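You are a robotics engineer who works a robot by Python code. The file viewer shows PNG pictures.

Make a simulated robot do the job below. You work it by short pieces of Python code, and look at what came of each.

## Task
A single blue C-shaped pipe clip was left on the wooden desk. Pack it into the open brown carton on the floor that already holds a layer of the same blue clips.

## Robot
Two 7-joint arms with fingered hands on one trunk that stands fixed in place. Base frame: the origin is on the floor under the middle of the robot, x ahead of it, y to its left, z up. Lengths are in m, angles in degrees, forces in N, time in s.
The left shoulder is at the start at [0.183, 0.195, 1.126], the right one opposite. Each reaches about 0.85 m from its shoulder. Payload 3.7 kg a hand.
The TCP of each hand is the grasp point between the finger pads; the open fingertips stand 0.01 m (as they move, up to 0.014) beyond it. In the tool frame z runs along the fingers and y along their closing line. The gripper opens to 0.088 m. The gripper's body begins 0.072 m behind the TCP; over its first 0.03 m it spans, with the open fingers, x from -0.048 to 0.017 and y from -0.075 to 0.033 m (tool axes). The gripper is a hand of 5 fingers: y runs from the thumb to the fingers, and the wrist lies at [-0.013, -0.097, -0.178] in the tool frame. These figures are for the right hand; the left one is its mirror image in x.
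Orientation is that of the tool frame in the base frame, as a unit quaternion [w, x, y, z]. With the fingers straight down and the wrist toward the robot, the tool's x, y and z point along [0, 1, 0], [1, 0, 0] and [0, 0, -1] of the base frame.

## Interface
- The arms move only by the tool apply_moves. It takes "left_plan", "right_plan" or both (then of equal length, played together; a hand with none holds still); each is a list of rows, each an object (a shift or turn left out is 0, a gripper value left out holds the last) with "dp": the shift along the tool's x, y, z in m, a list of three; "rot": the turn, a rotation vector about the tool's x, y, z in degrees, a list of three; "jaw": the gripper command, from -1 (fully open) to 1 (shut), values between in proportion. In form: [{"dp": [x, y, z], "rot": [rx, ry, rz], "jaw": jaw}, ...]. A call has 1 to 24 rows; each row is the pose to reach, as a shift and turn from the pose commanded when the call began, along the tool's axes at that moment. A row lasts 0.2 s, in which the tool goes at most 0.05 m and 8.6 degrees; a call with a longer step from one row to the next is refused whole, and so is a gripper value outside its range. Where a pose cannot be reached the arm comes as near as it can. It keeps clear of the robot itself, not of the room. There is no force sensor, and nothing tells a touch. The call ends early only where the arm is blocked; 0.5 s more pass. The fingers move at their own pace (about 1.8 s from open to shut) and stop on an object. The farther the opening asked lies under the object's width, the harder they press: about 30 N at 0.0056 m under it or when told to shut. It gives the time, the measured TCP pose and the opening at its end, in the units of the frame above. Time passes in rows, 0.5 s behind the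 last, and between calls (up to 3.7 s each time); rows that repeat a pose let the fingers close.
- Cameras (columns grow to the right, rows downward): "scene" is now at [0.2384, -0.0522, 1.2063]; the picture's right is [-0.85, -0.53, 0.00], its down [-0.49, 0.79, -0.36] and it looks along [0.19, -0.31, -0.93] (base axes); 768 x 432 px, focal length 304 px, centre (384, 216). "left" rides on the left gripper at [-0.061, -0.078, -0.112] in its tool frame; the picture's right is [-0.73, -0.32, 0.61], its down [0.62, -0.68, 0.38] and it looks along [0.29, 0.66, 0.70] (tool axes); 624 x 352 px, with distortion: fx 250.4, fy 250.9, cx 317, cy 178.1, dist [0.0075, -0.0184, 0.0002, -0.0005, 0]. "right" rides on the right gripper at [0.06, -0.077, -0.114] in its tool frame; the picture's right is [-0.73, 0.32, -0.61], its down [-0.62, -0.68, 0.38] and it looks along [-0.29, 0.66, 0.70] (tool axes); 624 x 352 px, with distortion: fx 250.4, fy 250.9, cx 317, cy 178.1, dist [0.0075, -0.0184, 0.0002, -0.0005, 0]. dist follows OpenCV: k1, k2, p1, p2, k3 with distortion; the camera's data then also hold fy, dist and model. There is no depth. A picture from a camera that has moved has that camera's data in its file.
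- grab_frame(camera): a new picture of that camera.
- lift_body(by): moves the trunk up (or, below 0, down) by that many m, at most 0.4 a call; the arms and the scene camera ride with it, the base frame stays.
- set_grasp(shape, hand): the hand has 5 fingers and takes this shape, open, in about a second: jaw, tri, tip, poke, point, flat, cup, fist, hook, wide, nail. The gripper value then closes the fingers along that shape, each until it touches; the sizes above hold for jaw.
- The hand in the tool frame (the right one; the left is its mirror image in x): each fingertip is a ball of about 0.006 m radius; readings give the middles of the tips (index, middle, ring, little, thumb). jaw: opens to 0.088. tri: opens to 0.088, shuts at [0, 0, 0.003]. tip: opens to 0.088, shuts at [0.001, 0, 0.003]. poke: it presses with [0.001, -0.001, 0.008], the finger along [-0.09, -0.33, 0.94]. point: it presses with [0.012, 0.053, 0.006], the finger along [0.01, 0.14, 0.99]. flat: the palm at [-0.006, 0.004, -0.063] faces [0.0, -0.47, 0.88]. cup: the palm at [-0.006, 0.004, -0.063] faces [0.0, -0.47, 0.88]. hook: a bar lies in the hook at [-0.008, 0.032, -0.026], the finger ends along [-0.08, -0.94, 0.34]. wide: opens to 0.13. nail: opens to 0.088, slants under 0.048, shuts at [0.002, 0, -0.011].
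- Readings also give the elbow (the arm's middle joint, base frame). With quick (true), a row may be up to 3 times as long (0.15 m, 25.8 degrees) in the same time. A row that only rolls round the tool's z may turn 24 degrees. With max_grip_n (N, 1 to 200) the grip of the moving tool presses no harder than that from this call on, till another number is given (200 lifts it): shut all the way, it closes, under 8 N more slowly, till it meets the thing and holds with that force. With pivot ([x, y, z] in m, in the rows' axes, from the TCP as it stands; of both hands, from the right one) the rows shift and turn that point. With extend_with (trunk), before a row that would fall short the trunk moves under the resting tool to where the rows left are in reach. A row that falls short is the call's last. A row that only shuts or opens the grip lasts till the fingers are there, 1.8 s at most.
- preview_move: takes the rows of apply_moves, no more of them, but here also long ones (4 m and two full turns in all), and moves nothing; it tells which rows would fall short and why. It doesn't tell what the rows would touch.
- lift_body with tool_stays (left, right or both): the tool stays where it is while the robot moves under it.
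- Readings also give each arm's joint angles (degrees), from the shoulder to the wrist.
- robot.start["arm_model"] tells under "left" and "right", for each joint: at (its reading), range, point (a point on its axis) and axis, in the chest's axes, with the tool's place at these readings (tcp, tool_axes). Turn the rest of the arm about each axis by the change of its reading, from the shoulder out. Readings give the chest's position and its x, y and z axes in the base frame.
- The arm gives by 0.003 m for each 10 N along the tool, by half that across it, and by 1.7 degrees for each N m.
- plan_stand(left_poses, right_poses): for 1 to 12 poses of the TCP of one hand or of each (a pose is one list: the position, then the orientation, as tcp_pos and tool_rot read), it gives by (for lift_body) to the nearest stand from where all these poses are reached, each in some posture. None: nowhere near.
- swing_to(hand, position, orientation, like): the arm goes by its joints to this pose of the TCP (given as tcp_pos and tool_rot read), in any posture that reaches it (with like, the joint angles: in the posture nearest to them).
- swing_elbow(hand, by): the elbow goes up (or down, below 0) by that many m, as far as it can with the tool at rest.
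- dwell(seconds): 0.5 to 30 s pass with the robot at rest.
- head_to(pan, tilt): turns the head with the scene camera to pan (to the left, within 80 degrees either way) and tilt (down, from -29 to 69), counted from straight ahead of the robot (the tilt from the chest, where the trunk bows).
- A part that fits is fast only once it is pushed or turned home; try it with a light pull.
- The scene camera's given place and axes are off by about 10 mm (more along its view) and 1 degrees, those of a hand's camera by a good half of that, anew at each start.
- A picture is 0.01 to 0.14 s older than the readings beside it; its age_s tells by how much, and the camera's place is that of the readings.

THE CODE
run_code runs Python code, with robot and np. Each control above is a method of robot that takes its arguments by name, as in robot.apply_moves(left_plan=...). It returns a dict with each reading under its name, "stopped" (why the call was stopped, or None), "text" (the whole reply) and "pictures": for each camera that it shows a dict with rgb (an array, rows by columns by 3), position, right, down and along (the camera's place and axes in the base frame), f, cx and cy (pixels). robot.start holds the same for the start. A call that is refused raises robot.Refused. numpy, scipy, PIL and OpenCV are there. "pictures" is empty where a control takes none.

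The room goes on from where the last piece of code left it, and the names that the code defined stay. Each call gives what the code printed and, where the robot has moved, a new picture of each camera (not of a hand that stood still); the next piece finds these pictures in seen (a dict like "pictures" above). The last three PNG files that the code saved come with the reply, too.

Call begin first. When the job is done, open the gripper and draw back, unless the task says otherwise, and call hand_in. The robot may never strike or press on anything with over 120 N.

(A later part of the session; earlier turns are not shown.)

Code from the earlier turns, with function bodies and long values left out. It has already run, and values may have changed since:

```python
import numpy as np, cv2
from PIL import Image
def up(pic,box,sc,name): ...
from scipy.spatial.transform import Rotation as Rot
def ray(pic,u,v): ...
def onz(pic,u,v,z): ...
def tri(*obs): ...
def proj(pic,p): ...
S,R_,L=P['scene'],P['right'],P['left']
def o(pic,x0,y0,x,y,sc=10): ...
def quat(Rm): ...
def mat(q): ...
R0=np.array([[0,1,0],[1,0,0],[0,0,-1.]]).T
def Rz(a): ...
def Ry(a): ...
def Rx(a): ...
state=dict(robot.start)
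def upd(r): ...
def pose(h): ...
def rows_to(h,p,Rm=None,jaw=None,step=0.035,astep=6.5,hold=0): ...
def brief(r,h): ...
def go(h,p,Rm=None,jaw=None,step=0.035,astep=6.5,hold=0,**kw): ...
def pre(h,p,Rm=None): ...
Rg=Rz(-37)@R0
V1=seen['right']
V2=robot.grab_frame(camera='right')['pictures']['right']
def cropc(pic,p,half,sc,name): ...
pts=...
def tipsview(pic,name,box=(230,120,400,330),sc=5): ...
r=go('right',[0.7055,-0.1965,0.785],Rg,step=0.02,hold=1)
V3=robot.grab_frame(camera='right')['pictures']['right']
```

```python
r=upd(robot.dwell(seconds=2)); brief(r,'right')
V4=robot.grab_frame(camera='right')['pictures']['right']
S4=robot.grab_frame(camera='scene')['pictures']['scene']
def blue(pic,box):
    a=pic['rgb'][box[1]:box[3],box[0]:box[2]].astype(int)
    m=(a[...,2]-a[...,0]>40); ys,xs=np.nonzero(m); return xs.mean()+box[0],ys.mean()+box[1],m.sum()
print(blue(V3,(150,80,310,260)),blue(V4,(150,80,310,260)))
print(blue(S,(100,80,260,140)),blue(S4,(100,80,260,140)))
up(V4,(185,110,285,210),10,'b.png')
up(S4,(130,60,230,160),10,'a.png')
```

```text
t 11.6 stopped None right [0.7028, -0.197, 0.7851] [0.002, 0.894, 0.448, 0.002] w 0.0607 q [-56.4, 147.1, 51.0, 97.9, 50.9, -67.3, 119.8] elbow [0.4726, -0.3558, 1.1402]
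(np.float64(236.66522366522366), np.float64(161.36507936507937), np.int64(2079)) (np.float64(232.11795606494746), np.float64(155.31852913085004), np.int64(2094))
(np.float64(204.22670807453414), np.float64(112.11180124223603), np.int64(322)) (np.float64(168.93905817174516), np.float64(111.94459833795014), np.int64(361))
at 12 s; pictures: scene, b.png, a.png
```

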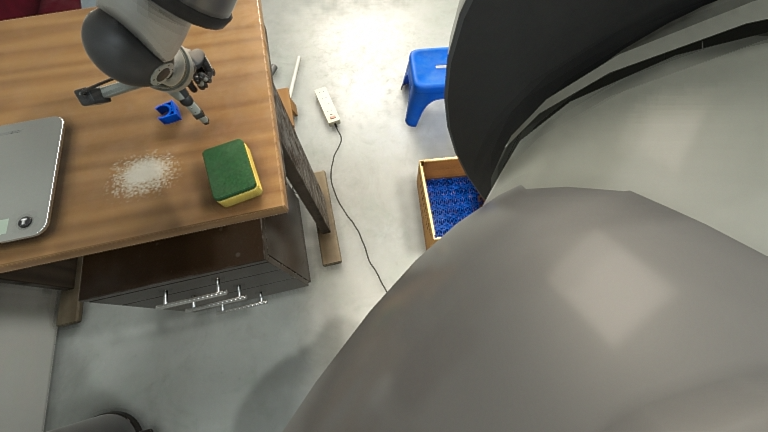

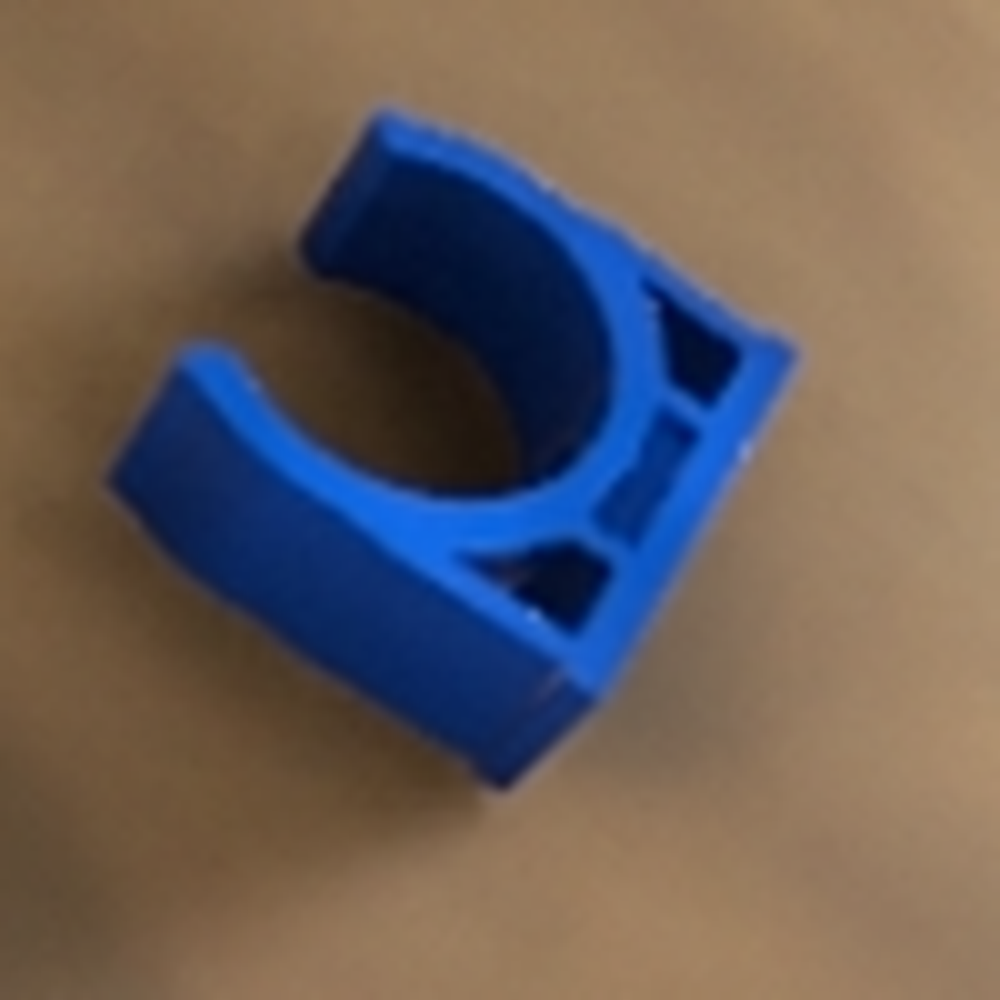

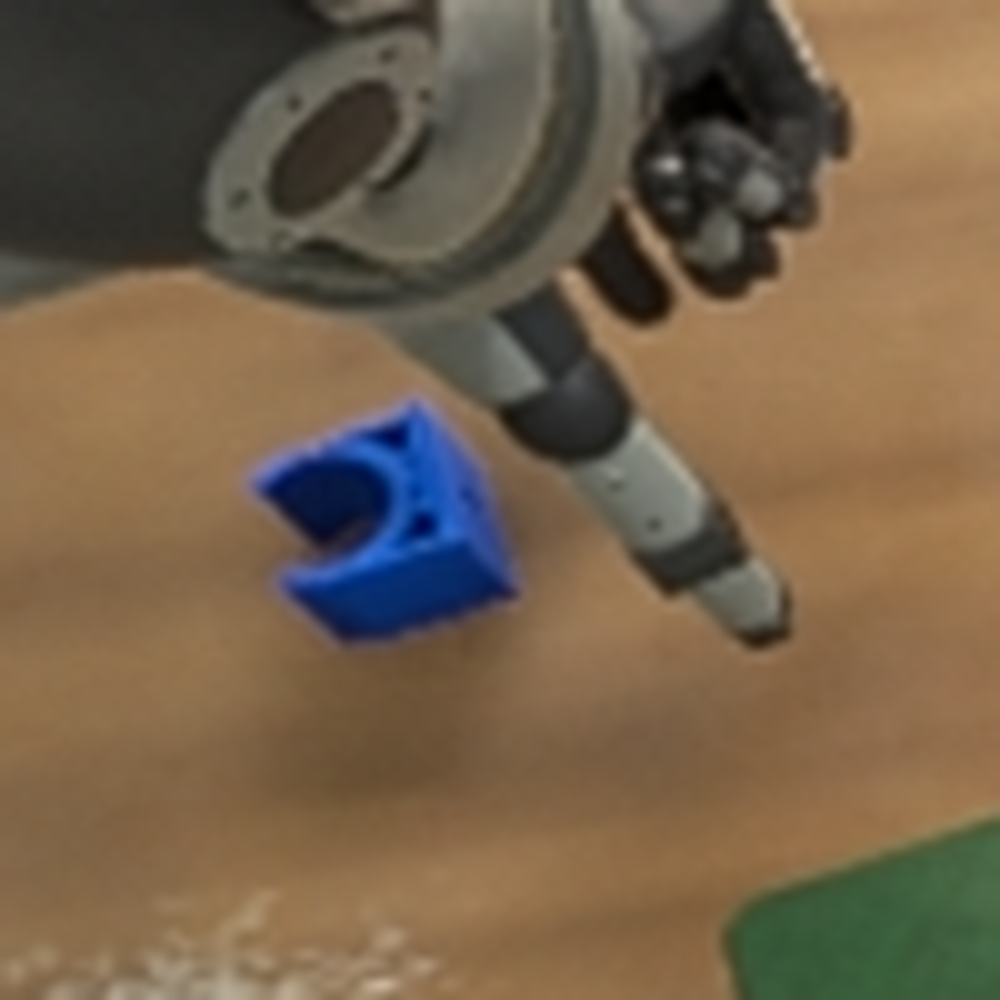

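```python
r=upd(robot.dwell(seconds=2))
V5=robot.grab_frame(camera='right')['pictures']['right']
print(blue(V4,(150,80,310,260)),blue(V5,(150,80,310,260)))
pts4={'fb':(797,348),'nb':(598,697),'ft':(385,112),'nt':(185,357)}
for z in (0.757,0.761,0.765):
    q={k:onz(*o(V4,185,110,*v),z) for k,v in pts4.items()}
    print(z,{k:v.round(4) for k,v in q.items()},'width',np.linalg.norm(q['fb']-q['nb']),'ang',np.degrees(np.arctan2(*(q['fb']-q['nb'])[[1,0]])))
print(tri(o(V4,185,110,797,348),o(S4,130,60,420,402)),tri(o(V4,185,110,598,697),o(S4,130,60,458,540)),tri(o(V4,185,110,503,792),o(S4,130,60,517,592)))
print(robot.start['arm_model']['right']['range'])
```

```text
(np.float64(232.11795606494746), np.float64(155.31852913085004), np.int64(2094)) (np.float64(232.0830415207604), np.float64(155.6678339169585), np.int64(1999))
0.757 {'fb': array([ 0.7719, -0.1852,  0.757 ]), 'nb': array([ 0.7424, -0.1676,  0.757 ]), 'ft': array([ 0.7843, -0.1558,  0.757 ]), 'nt': array([ 0.7627, -0.1427,  0.757 ])} width 0.03434651096835627 ang -30.81200583302272
0.761 {'fb': array([ 0.7692, -0.1828,  0.761 ]), 'nb': array([ 0.7406, -0.1657,  0.761 ]), 'ft': array([ 0.7813, -0.1543,  0.761 ]), 'nt': array([ 0.7603, -0.1416,  0.761 ])} width 0.03337352198908279 ang -30.812005833022766
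0.765 {'fb': array([ 0.7665, -0.1805,  0.765 ]), 'nb': array([ 0.7387, -0.1639,  0.765 ]), 'ft': array([ 0.7782, -0.1528,  0.765 ]), 'nt': array([ 0.7578, -0.1404,  0.765 ])} width 0.03240053300980916 ang -30.812005833022784
(array([ 0.7657, -0.1815,  0.7715]), [0.0045, 0.0045]) (array([ 0.7357, -0.1629,  0.7749]), [0.0034, 0.0034]) (array([ 0.7355, -0.1636,  0.7601]), [0.0038, 0.0038])
[[-66.0, 170.0], [-23.0, 147.0], [-147.0, 147.0], [2.0, 144.0], [-164.0, 164.0], [-115.0, 115.0], [-172.0, 172.0]]
at 14 s; pictures: scene
```

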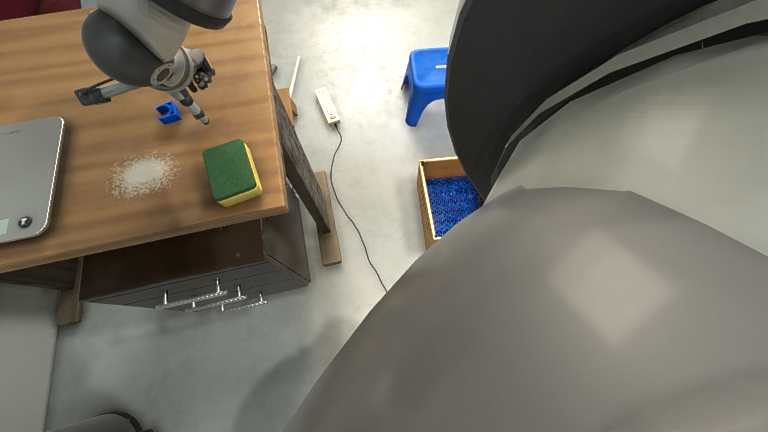

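```python
r=go('right',[0.705,-0.197,0.83],Rg)
r=upd(robot.swing_elbow(hand='right',by=-0.08)); brief(r,'right'); print(r['text'][:200])
Rg=Rz(-31)@R0
r=go('right',[0.761,-0.164,0.82],Rg,step=0.02,hold=2)
V6=robot.grab_frame(camera='right')['pictures']['right']
b=cropc(V6,[0.761,-0.164,0.76],50,10,'b.png')
```

```text
t 14.4 stopped None right [0.7071, -0.197, 0.8301] [-0.002, 0.896, 0.444, 0.002] w 0.0607 q [-52.2, 144.9, 53.7, 100.2, 55.4, -70.1, 115.6] elbow [0.4666, -0.3665, 1.1617]
t 15.6 stopped None right [0.7062, -0.1967, 0.8327] [-0.002, 0.896, 0.444, 0.002] w 0.0607 q [-66.1, 139.5, 73.5, 100.1, 47.5, -80.5, 107.1] elbow [0.4526, -0.3893, 1.1041]
time: 15.6
left_tcp_pos: [0.5803, 0.1291, 1.0493]
left_tool_rot: [0.001, 0.707, 0.708, 0.001]
left_grip_width: 0.0878
left_shape: jaw
left_fingertips: [[-0.0053, 0.0493, 0.0021], [0.0084, 0.0493, 0.00
t 17.0 stopped None right [0.7518, -0.1708, 0.8203] [-0.003, 0.875, 0.484, -0.002] w 0.0607 q [-66.3, 146.8, 72.2, 88.3, 49.4, -73.2, 100.2] elbow [0.4781, -0.3502, 1.1036]
b.png (np.int64(210), np.int64(180), np.int64(310), np.int64(280))
at 17 s; pictures: scene, right, b.png
```

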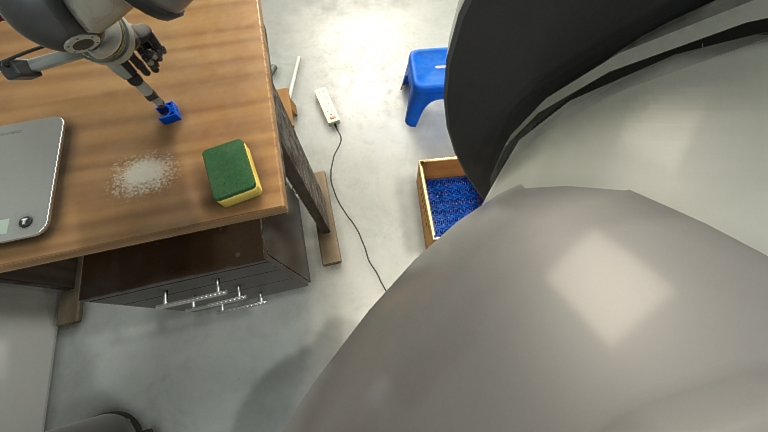

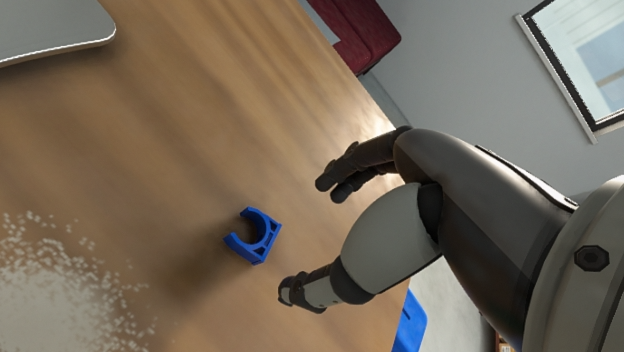

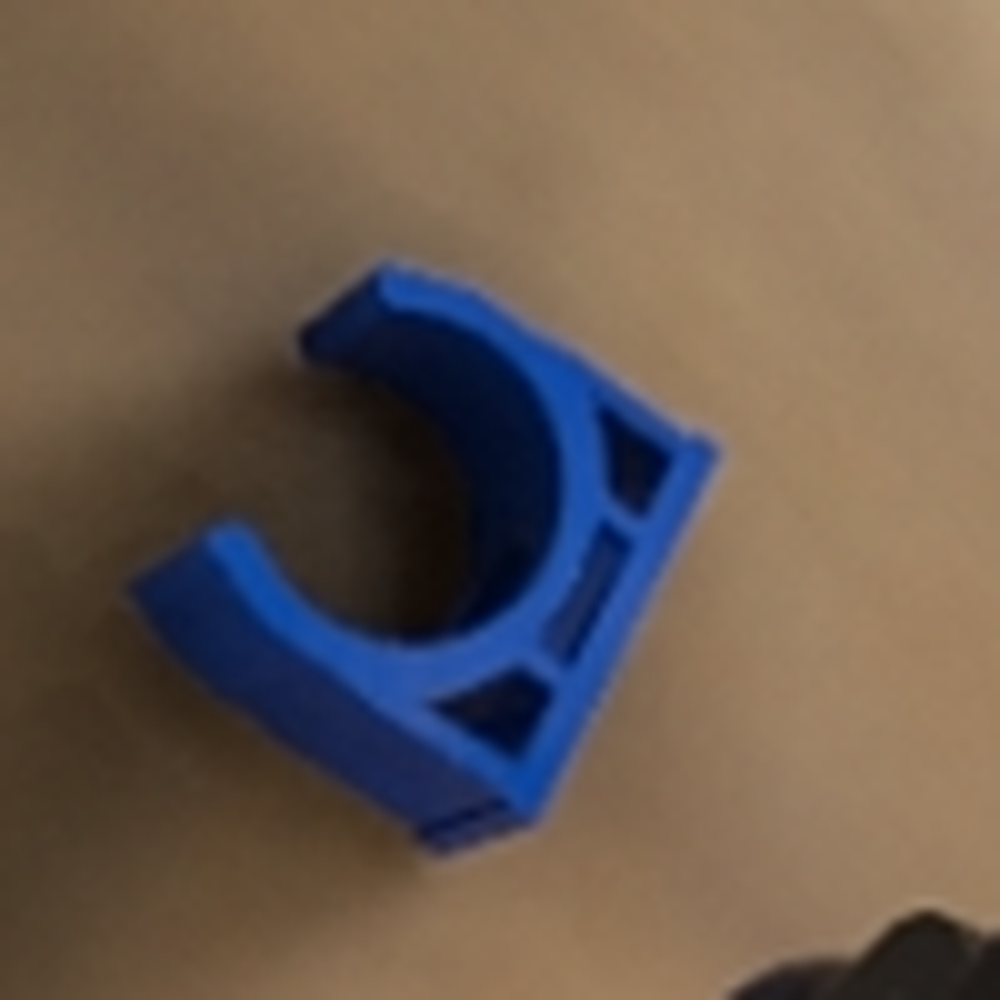

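```python
for k,(a,b) in {'fb':((797,348),(722,450)),'nb':((598,697),(530,822)),'nbb':((503,792),(438,857)),'ft':((385,112),(385,265)),'nt':((185,357),(212,532))}.items():
    print(k,tri(o(V4,185,110,*a),o(V6,210,180,*b)),onz(*o(V6,210,180,*b),0.761).round(4))
AM=robot.start['arm_model']['right']
lo,hi=np.array(AM['range']).T
def chest(): return np.array(state['chest position']),np.array(state['chest axes']).T
def fk(q,ch=None):
    c,C=ch or chest()
    T=np.eye(4);J=[]
    for i in range(7):
        pt=np.array(AM['point'][i]);ax=np.array(AM['axis'][i]);ax=ax/np.linalg.norm(ax)
        J.append(c+C@(T[:3,:3]@pt+T[:3,3]))
        Rr=Rot.from_rotvec(ax*np.radians(q[i]-AM['at'][i])).as_matrix()
        A=np.eye(4);A[:3,:3]=Rr;A[:3,3]=pt-Rr@pt;T=T@A
    return c+C@(T[:3,:3]@np.array(AM['tcp'])+T[:3,3]),C@T[:3,:3]@np.array(AM['tool_axes']).T,np.array(J)
p,Rm,J=fk(state['right_joint angles']);print(p,pose('right')[0],J[3],Rm.round(2))
from scipy.optimize import least_squares
def ik(p,Rm,q0,ch=None,w=0.0003):
    q0=np.clip(q0,lo+3,hi-3)
    def f(q):
        a,b,_=fk(q,ch);return np.r_[(a-p)*10,Rot.from_matrix(Rm.T@b).as_rotvec(),w*(q-q0)]
    s=least_squares(f,q0,bounds=(lo+2,hi-2));return s.x,np.linalg.norm(s.fun[:6])
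for tp,Rm in [([0.761,-0.164,0.76],Rg),([0.7,-0.25,0.93],Rg),([0.6,-0.45,1.0],Rg),([0.5,-0.55,1.0],Rg)]:
  for q0 in ([90,40,-70,90,50,-70,100],[-40,140,50,90,50,-70,100]):
    q,e=ik(np.array(tp),Rm,np.array(q0,float));print(tp,q.round(),round(e,4),fk(q)[2][3].round(2))
```

```text
fb (array([ 0.7644, -0.1784,  0.768 ]), [0.0003, 0.0003]) [ 0.7664 -0.1823  0.761 ]
nb (array([ 0.7377, -0.1625,  0.7669]), [0.0005, 0.0005]) [ 0.7384 -0.1649  0.761 ]
nbb (array([ 0.7373, -0.1625,  0.752 ]), [0.0004, 0.0004]) [ 0.7362 -0.1579  0.761 ]
ft (array([ 0.777 , -0.1519,  0.7664]), [0.0004, 0.0004]) [ 0.7789 -0.1538  0.761 ]
nt (array([ 0.7571, -0.1398,  0.766 ]), [0.0003, 0.0003]) [ 0.7582 -0.1413  0.761 ]
[ 0.75140607 -0.17042373  0.82136649] [ 0.7518 -0.1708  0.8203] [ 0.47599029 -0.3528811   1.10312954] [[ 0.53  0.85 -0.  ]
 [ 0.85 -0.53  0.  ]
 [-0.   -0.01 -1.  ]]
[0.761, -0.164, 0.76] [ 92.  31. -85.  80.  33. -76.  90.] 0.0001 [ 0.46 -0.34  1.01]
[0.761, -0.164, 0.76] [-64. 145.  58.  88.  44. -50. 111.] 0.2626 [ 0.47 -0.36  1.11]
[0.7, -0.25, 0.93] [102.  52. -75. 107.  46. -92.  82.] 0.0001 [ 0.4  -0.44  1.08]
[0.7, -0.25, 0.93] [-38. 133.  53. 107.  62. -69.  99.] 0.0001 [ 0.41 -0.42  1.22]
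[0.6, -0.45, 1.0] [ 98.  87. -62. 115.  62. -80.  59.] 0.0003 [ 0.23 -0.53  1.13]
[0.6, -0.45, 1.0] [-26.  93.  61. 115.  63. -77.  60.] 0.0004 [ 0.23 -0.53  1.14]
[0.5, -0.55, 1.0] [ 99. 110. -69. 115.  73. -63.  43.] 0.0006 [ 0.1  -0.52  1.16]
[0.5, -0.55, 1.0] [-34.  71.  78. 115.  66. -78.  37.] 0.0005 [ 0.12 -0.52  1.08]
at 17 s; pictures: none, as the robot has not moved
```

```python
r=go('right',[0.72,-0.21,0.92],Rg)
r=go('right',[0.60,-0.45,1.0],Rg)
try:
    r=upd(robot.swing_to(hand='right',position=[0.62,-0.40,1.0],orientation=quat(Rg),like=[100,75,-65,115,60,-85,65])); brief(r,'right')
except robot.Refused as e: print('refused',e)
```

```text
t 18.3 stopped None right [0.7192, -0.21, 0.9202] [0.003, 0.871, 0.492, 0.001] w 0.0607 q [-52.6, 136.0, 70.8, 102.6, 56.9, -78.4, 96.4] elbow [0.439, -0.4058, 1.1643]
t 21.0 stopped None right [0.5997, -0.4494, 0.9997] [-0.003, 0.869, 0.495, 0.002] w 0.0607 q [-30.0, 92.7, 65.1, 115.0, 63.4, -77.2, 60.1] elbow [0.2254, -0.5263, 1.1381]
t 26.1 stopped None right [0.6196, -0.3993, 0.9992] [0.001, 0.87, 0.493, 0.001] w 0.0607 q [96.7, 78.7, -58.5, 116.3, 58.0, -87.0, 64.9] elbow [0.2716, -0.5164, 1.1094]
at 26 s; pictures: scene, right
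```

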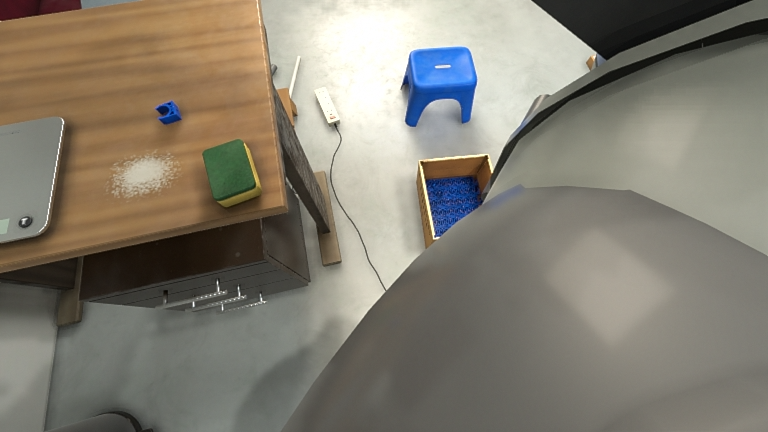

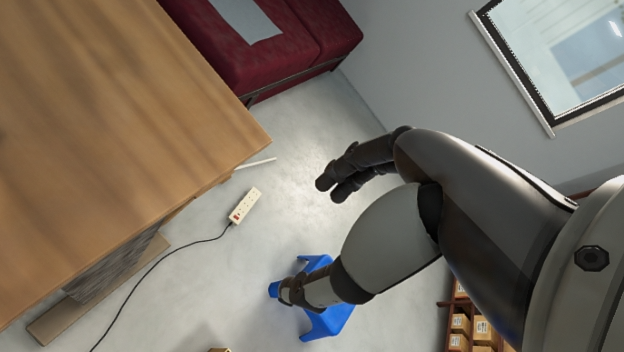

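```python
r=go('right',[0.757,-0.161,0.86],Rg)
r=go('right',[0.757,-0.161,0.79],Rg,step=0.02,hold=3)
r=upd(robot.dwell(seconds=1)); brief(r,'right')
V7=robot.grab_frame(camera='right')['pictures']['right']
b=cropc(V7,[0.757,-0.161,0.76],50,10,'b.png')
tipsview(V7,'a.png')
```

```text
t 28.4 stopped None right [0.7577, -0.1607, 0.8603] [0.0, 0.87, 0.493, 0.0] w 0.0607 q [94.4, 32.5, -72.0, 89.2, 34.4, -90.3, 82.1] elbow [0.4606, -0.3512, 1.0196]
t 29.9 stopped None right [0.7579, -0.162, 0.7906] [0.0, 0.87, 0.493, 0.0] w 0.0607 q [89.1, 31.1, -75.0, 84.2, 29.9, -82.9, 84.6] elbow [0.4513, -0.3433, 0.9948]
t 30.9 stopped None right [0.758, -0.1623, 0.7908] [0.001, 0.87, 0.493, 0.001] w 0.0607 q [89.1, 31.1, -75.0, 84.3, 29.9, -82.9, 84.6] elbow [0.4513, -0.3433, 0.9948]
b.png (np.int64(237), np.int64(187), np.int64(337), np.int64(287))
at 31 s; pictures: scene, right, b.png, a.png
```

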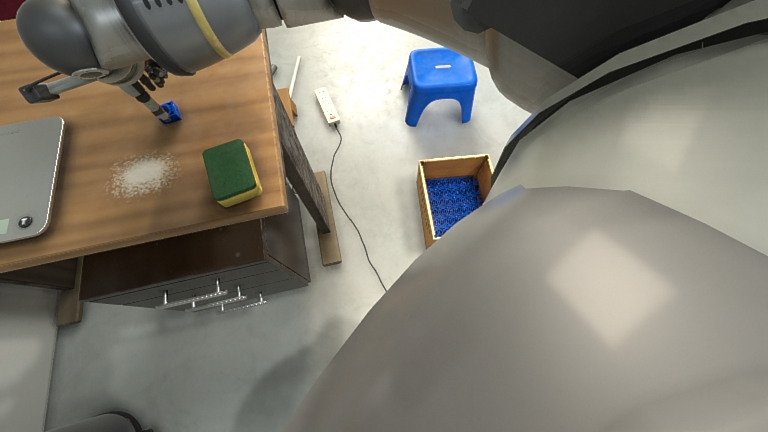

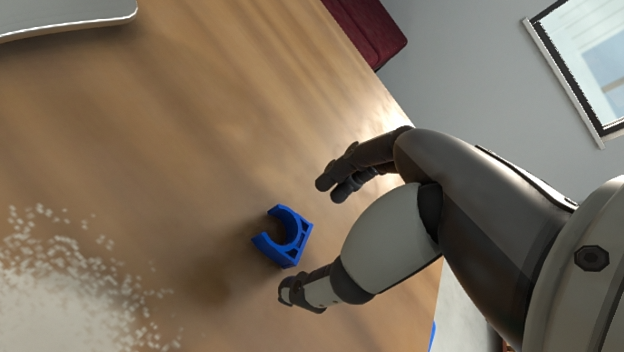

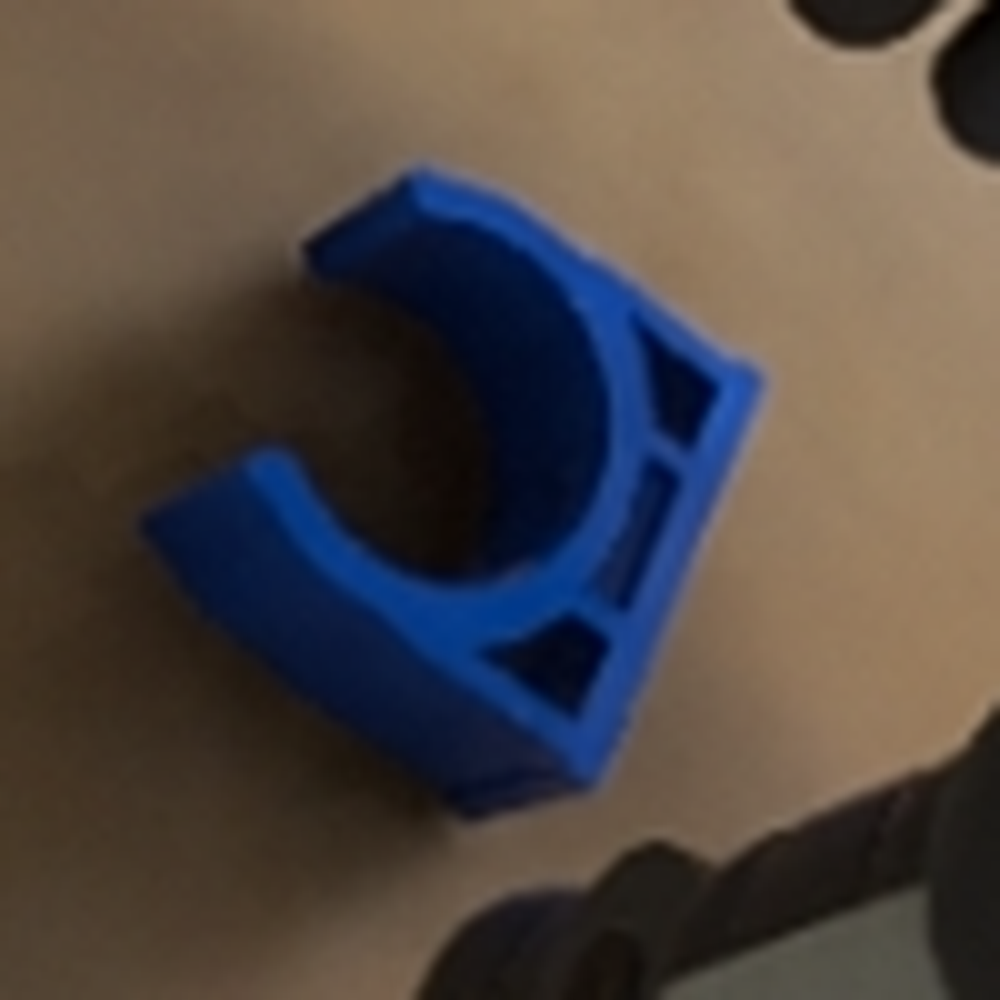

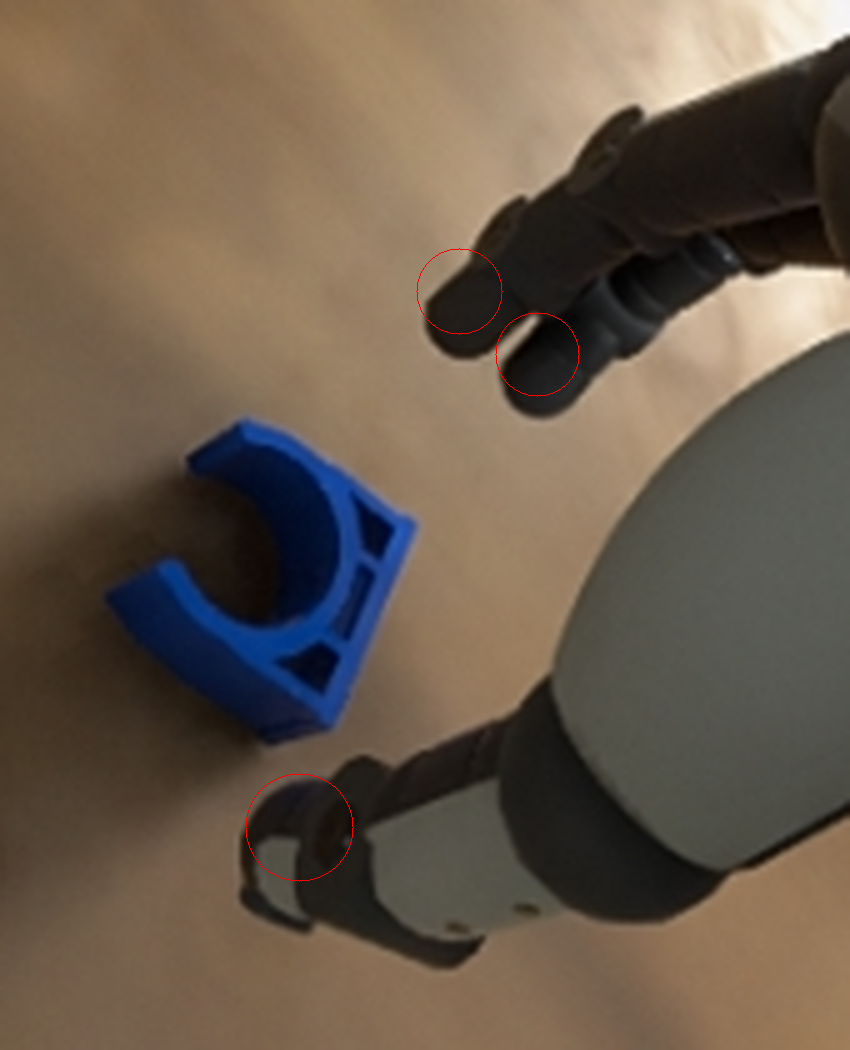

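```python
p,Rm=pose('right')
for k,(a,b,c) in {'fb':((797,348),(722,450),(767,375)),'nb':((598,697),(530,822),(595,785)),'nbb':((503,792),(438,857),(470,825)),'ft':((385,112),(385,265),(418,168)),'nt':((185,357),(212,532),(248,462))}.items():
    t=tri(o(V4,185,110,*a),o(V6,210,180,*b),o(V7,237,187,*c))
    print(k,t,(Rm.T@(t[0]-p)).round(4),(Rm.T@(onz(*o(V7,237,187,*c),0.766)-p)).round(4))
```

```text
fb (array([ 0.7651, -0.179 ,  0.7669]), [0.0003, 0.0005, 0.0004]) [-0.0107  0.0146  0.0239] [-0.0109  0.0156  0.0248]
nb (array([ 0.738 , -0.1629,  0.7662]), [0.0004, 0.0006, 0.0003]) [-0.0108 -0.0169  0.0245] [-0.0108 -0.0165  0.0247]
nbb (array([ 0.7376, -0.1628,  0.7512]), [0.0004, 0.0005, 0.0002]) [-0.0109 -0.0174  0.0395] [-0.0041 -0.023   0.0247]
ft (array([ 0.7775, -0.1521,  0.7657]), [0.0004, 0.0005, 0.0003]) [0.0188 0.0114 0.0251] [0.019  0.0115 0.0248]
nt (array([ 0.7574, -0.14  ,  0.7654]), [0.0004, 0.0003, 0.0002]) [ 0.0188 -0.012   0.0254] [ 0.0192 -0.0123  0.0248]
at 31 s; pictures: none, as the robot has not moved
```

```python
r=go('right',[0.758,-0.1615,0.762],Rg,step=0.008,hold=2)
V8=robot.grab_frame(camera='right')['pictures']['right']
tipsview(V8,'a.png')
print(blue(V8,(230,150,360,300)))
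```

```text
t 33.0 stopped None right [0.7562, -0.1612, 0.7623] [0.001, 0.87, 0.493, 0.001] w 0.0607 q [87.3, 30.1, -77.0, 81.4, 28.4, -79.6, 86.3] elbow [0.449, -0.3389, 0.9846]
(np.float64(311.6119891008174), np.float64(222.93351498637603), np.int64(1835))
at 33 s; pictures: scene, right, a.png
```

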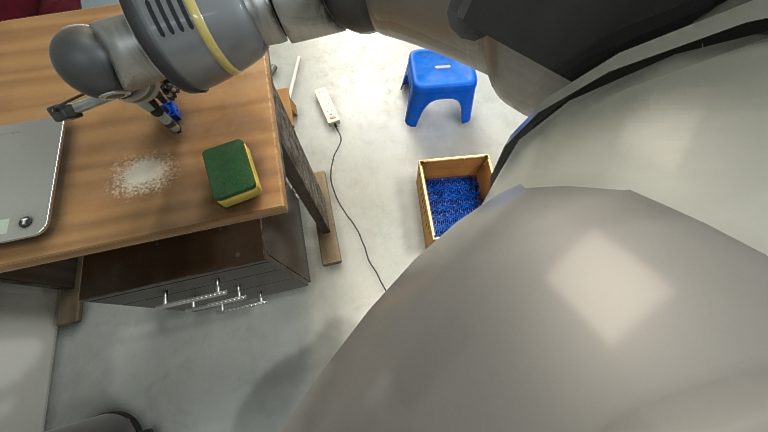

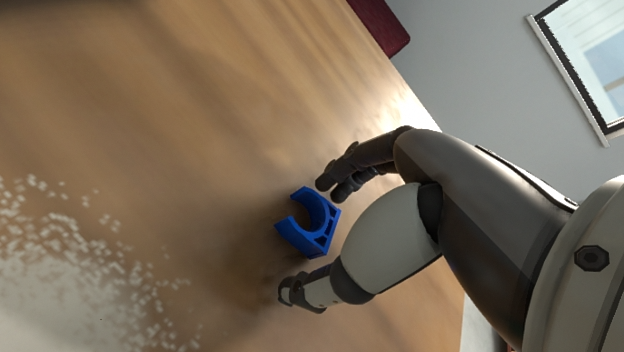

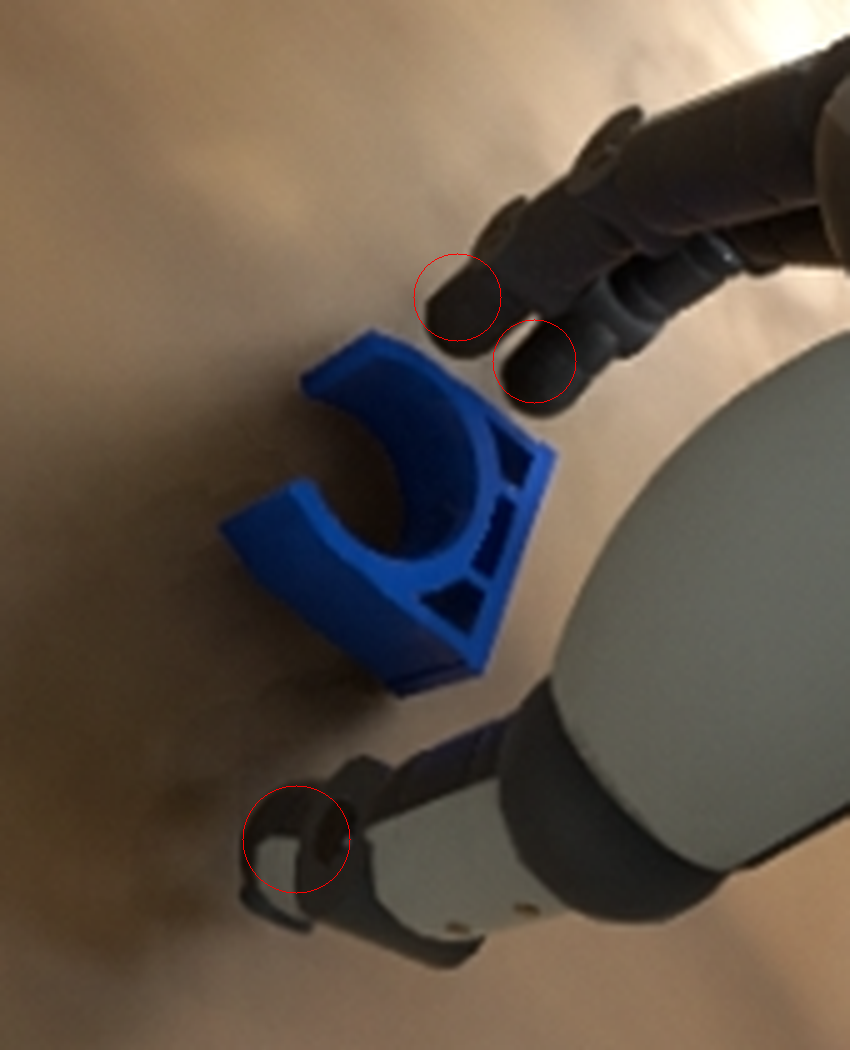

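```python
r=upd(robot.apply_moves(right_plan=[{'jaw':1}]*3,max_grip_n=8)); brief(r,'right'); print(r['right_fingertips'])
V9=robot.grab_frame(camera='right')['pictures']['right']; tipsview(V9,'a.png')
if 0.024<r['right_grip_width']<0.037:
    r=upd(robot.apply_moves(right_plan=[{'dp':[0,0,-0.008*i]} for i in range(1,6)])); brief(r,'right'); print(r['right_fingertips'])
    V10=robot.grab_frame(camera='right')['pictures']['right']; tipsview(V10,'b.png')
```

```text
t 35.3 stopped None right [0.7563, -0.1607, 0.7619] [0.001, 0.87, 0.493, 0.001] w 0.0264 q [87.3, 30.1, -77.0, 81.4, 28.4, -79.6, 86.2] elbow [0.449, -0.3389, 0.9846]
[[0.0071, 0.0165, 0.0024], [-0.0069, 0.017, 0.003], [-0.0205, -0.0056, -0.0497], [-0.0302, -0.0061, -0.0547], [0.0002, -0.0236, 0.0034]]
t 36.7 stopped None right [0.7555, -0.163, 0.801] [0.0, 0.87, 0.493, 0.001] w 0.0265 q [89.6, 31.5, -74.8, 85.4, 30.5, -84.0, 84.6] elbow [0.4506, -0.3459, 0.9974]
[[0.0071, 0.0165, 0.0024], [-0.0069, 0.017, 0.003], [-0.0208, -0.0054, -0.0543], [-0.0311, -0.0047, -0.0584], [0.0002, -0.0236, 0.0034]]
at 37 s; pictures: scene, right, a.png, b.png
```

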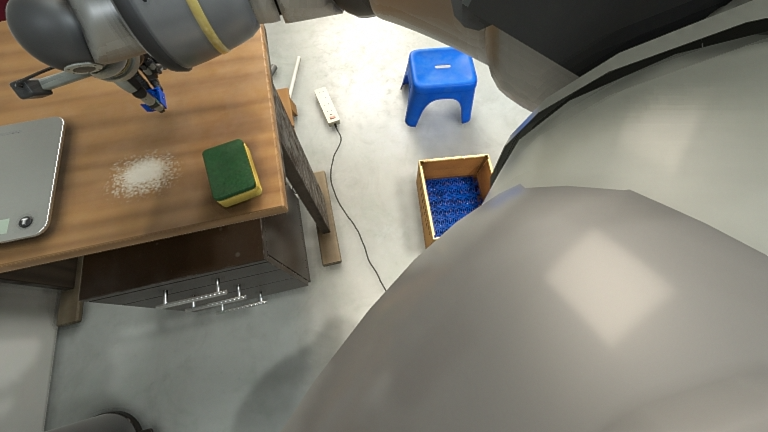

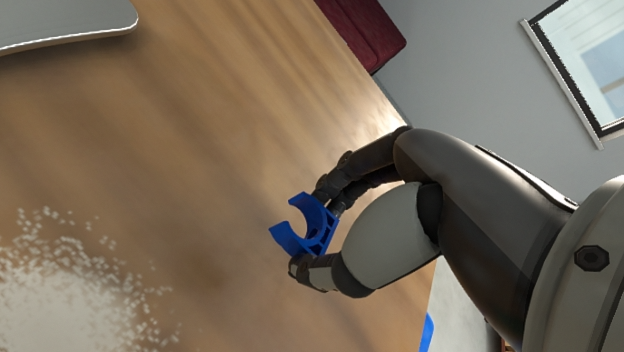

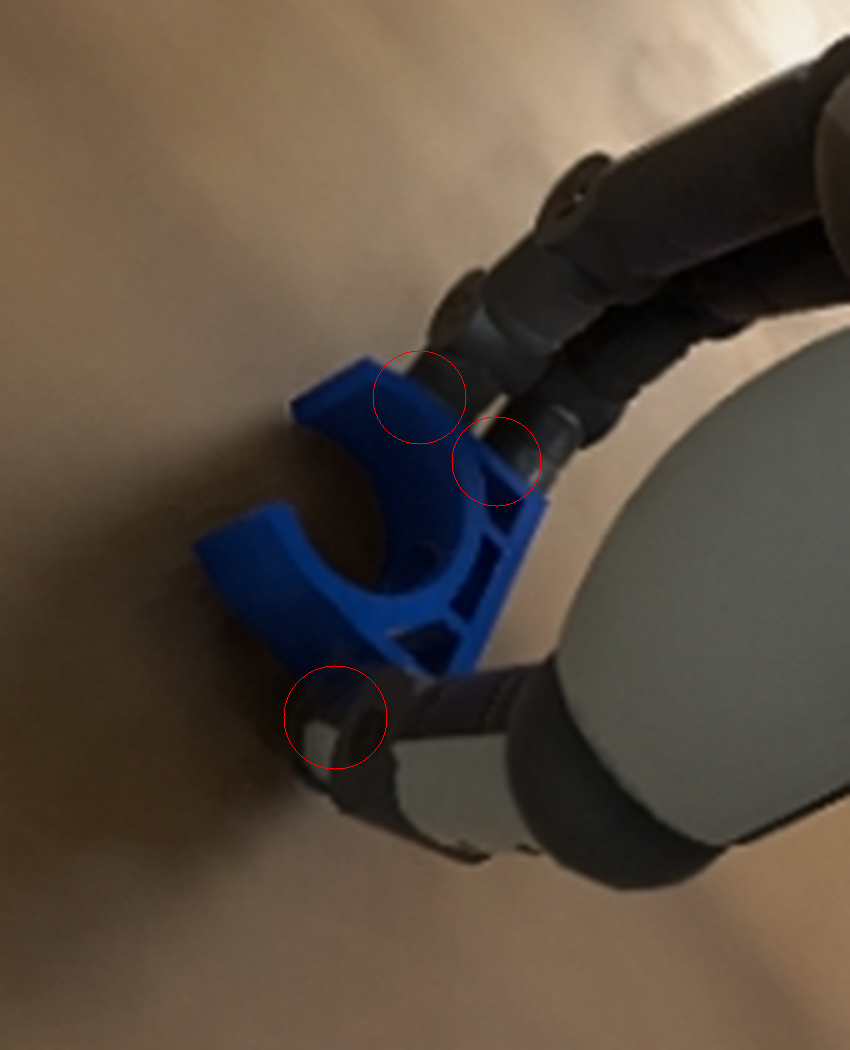

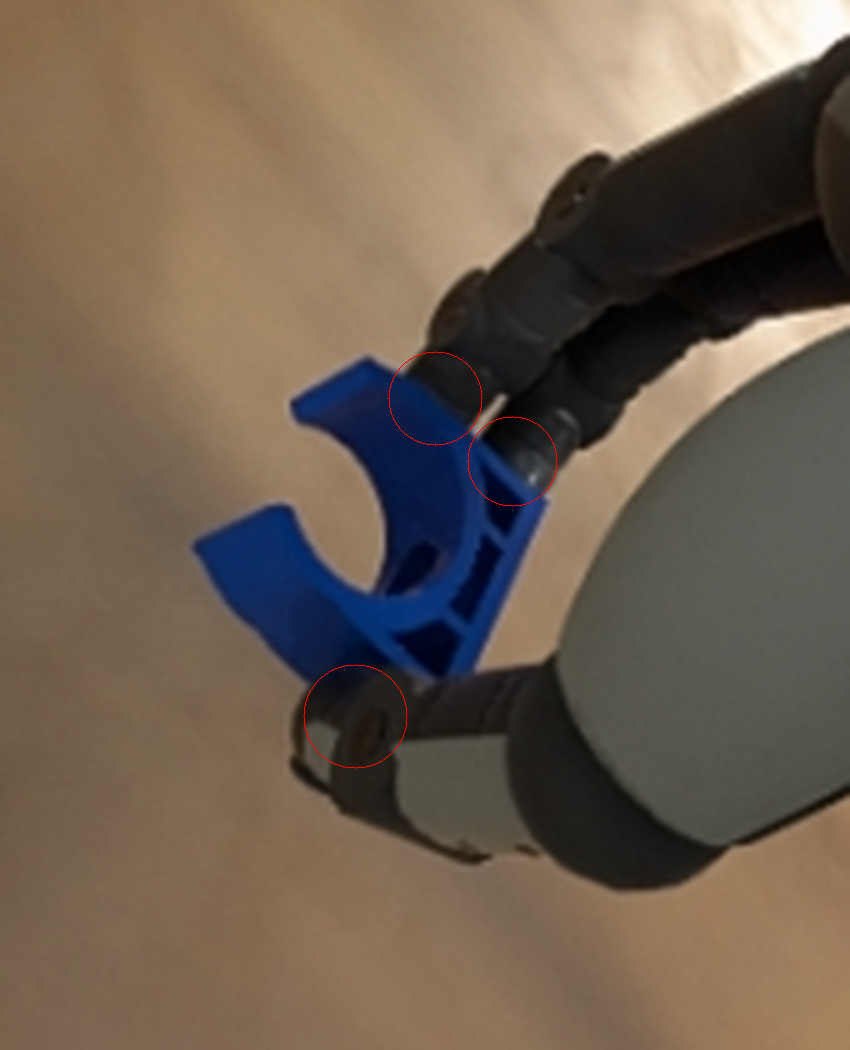

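```python
r=go('right',[0.74,-0.18,0.89],Rg,step=0.025)
R2=Rz(-70)@R0
pre('right',[0.45,-0.55,0.87],R2)
r=go('right',[0.45,-0.55,0.87],R2,step=0.025)
print(r['chest position'],r['trunk travel left (down, up)'])
```

```text
t 38.0 stopped None right [0.7406, -0.1785, 0.8904] [0.0, 0.872, 0.489, -0.004] w 0.0265 q [96.0, 36.4, -70.6, 94.8, 37.1, -94.1, 81.8] elbow [0.451, -0.3714, 1.0378]
every row is in reach
right fingertips at the last pose, as now bent (base frame): [[0.464, -0.564, 0.865], [0.451, -0.569, 0.865], [0.43, -0.553, 0.923], [0.421, -0.556, 0.927], [0.444, -0.529, 0.866]]
t 42.3 stopped None right [0.45, -0.5505, 0.8671] [-0.002, 0.984, 0.175, 0.0] w 0.0266 q [76.7, 107.1, -74.9, 122.9, 46.6, -68.7, 104.4] elbow [0.133, -0.5254, 1.1783]
[0.1629, 0.001, 1.1379] [-0.15, 0.265]
at 42 s; pictures: scene, right
```

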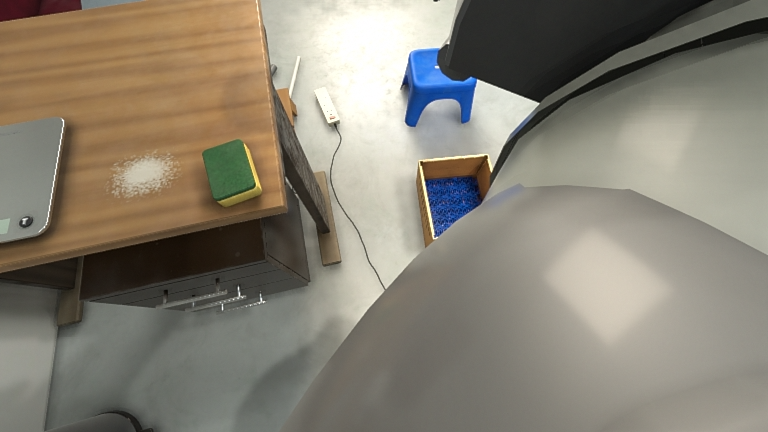

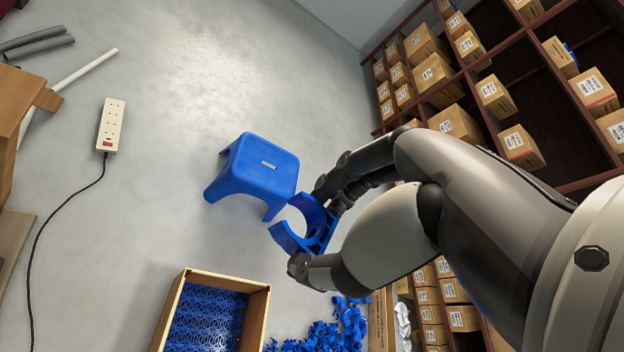

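```python
W1=seen['right']
R3=Rz(-85)@R0
pre('right',[0.30,-0.50,0.66],R3)
r=go('right',[0.30,-0.50,0.66],R3,step=0.025)
r=upd(robot.dwell(seconds=0.5))
W2=robot.grab_frame(camera='right')['pictures']['right']
Image.fromarray(W2['rgb']).resize((1248,704),Image.LANCZOS).save('a.png')
r=upd(robot.lift_body(by=-0.06)); print(r['text'])
```

```text
every row is in reach
right fingertips at the last pose, as now bent (base frame): [[0.311, -0.516, 0.658], [0.296, -0.517, 0.658], [0.281, -0.497, 0.716], [0.271, -0.497, 0.72], [0.301, -0.475, 0.659]]
t 44.9 stopped None right [0.3028, -0.4988, 0.6622] [-0.002, 0.999, 0.045, 0.001] w 0.0242 q [59.1, 91.5, -103.3, 120.7, 13.2, -67.3, 158.8] elbow [0.1846, -0.5275, 1.1072]
time: 46.7
left_tcp_pos: [0.5785, 0.1297, 0.9928]
left_tool_rot: [0.002, 0.707, 0.707, 0.001]
left_grip_width: 0.0878
left_shape: jaw
left_fingertips: [[-0.0053, 0.0493, 0.0021], [0.0084, 0.0493, 0.0036], [0.0225, 0.0502, -0.0005], [0.036, 0.0484, -0.0162], [0.0001, -0.0499, 0.0009]]
left_joint angles: [112.6, 44.5, -48.4, 139.6, 65.6, -115.0, 76.1]
left_elbow: [0.4786, 0.4121, 1.0143]
right_tcp_pos: [0.3012, -0.4993, 0.6031]
right_tool_rot: [0.003, 0.999, 0.044, 0.002]
right_grip_width: 0.0247
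right_shape: tri
right_fingertips: [[0.0066, 0.0175, 0.0033], [-0.0069, 0.017, 0.003], [-0.021, -0.0031, -0.0557], [-0.0311, -0.0047, -0.0584], [-0.0003, -0.0228, 0.0037]]
right_joint angles: [34.8, 94.1, -77.5, 123.5, 5.4, -66.6, 168.8]
right_elbow: [0.2355, -0.5304, 1.0581]
trunk travel left (down, up): [-0.09, 0.325]
chest position: [0.2126, -0.0001, 1.0772]
chest axes: [[0.7907, 0.0, -0.6122], [0.0, 1.0, 0.0], [0.6122, 0.0, 0.7907]]
head pan, tilt: [-58.3, 68.8]
at 47 s; pictures: scene, right, left, a.png
```

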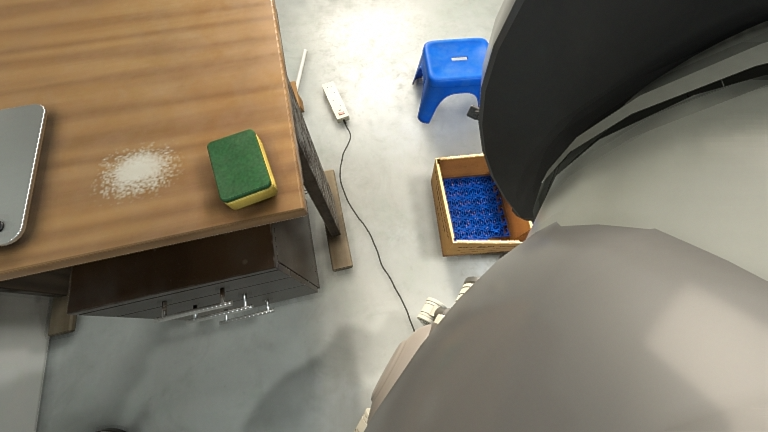

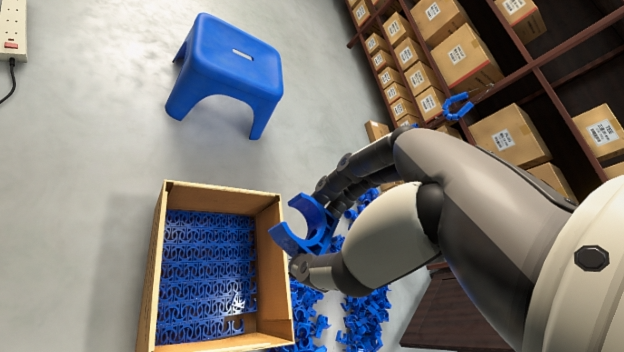

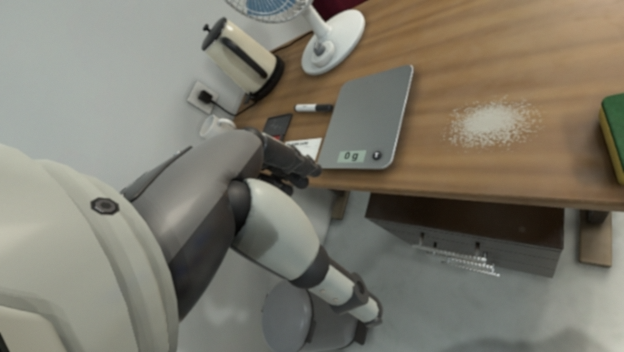

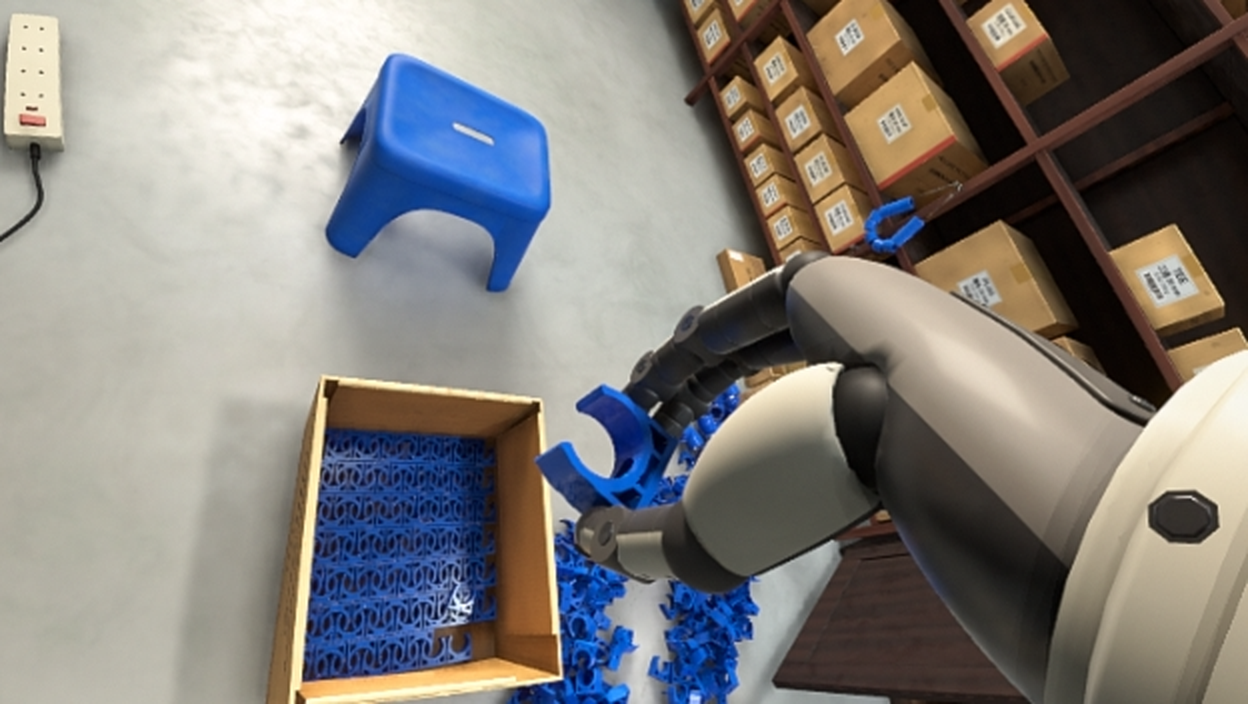

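```python
W3=seen['right'];S3=seen['scene']
up(W1,(140,255,290,352),7,'a.png')
up(W3,(125,170,315,352),5,'b.png')
tipsview(W3,'c.png')
print(tri((W1,186,269),(W2,160.5,188),(W3,164.5,180)),tri((W1,270.5,285.5),(W2,270.5,199),(W3,280,194)))
print(tri((W2,280.5,339.5),(W3,294.5,343),(S3,537,238)))
for z in (0.15,0.17,0.19):
    print(z,[onz(W3,u,v,z).round(3) for u,v in [(164.5,180),(280,194),(294.5,343)]],[onz(S3,u,v,z).round(3) for u,v in [(436,159),(452,242)]])
```

```text
(array([ 0.4503, -0.6467,  0.1648]), [0.0021, 0.0015, 0.0006]) (array([ 0.2367, -0.8181,  0.1622]), [0.0006, 0.0008, 0.0004])
(array([ 0.0449, -0.537 ,  0.2221]), [0.0046, 0.0049, 0.0094])
0.15 [array([ 0.453, -0.652,  0.15 ]), array([ 0.234, -0.827,  0.15 ]), array([ 0.006, -0.551,  0.15 ])] [array([ 0.455, -0.678,  0.15 ]), array([ 0.256, -0.42 ,  0.15 ])]
0.17 [array([ 0.449, -0.644,  0.17 ]), array([ 0.238, -0.812,  0.17 ]), array([ 0.018, -0.546,  0.17 ])] [array([ 0.452, -0.665,  0.17 ]), array([ 0.257, -0.412,  0.17 ])]
0.19 [array([ 0.446, -0.636,  0.19 ]), array([ 0.242, -0.798,  0.19 ]), array([ 0.03 , -0.542,  0.19 ])] [array([ 0.449, -0.653,  0.19 ]), array([ 0.258, -0.405,  0.19 ])]
at 47 s; pictures: a.png, b.png, c.png
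```

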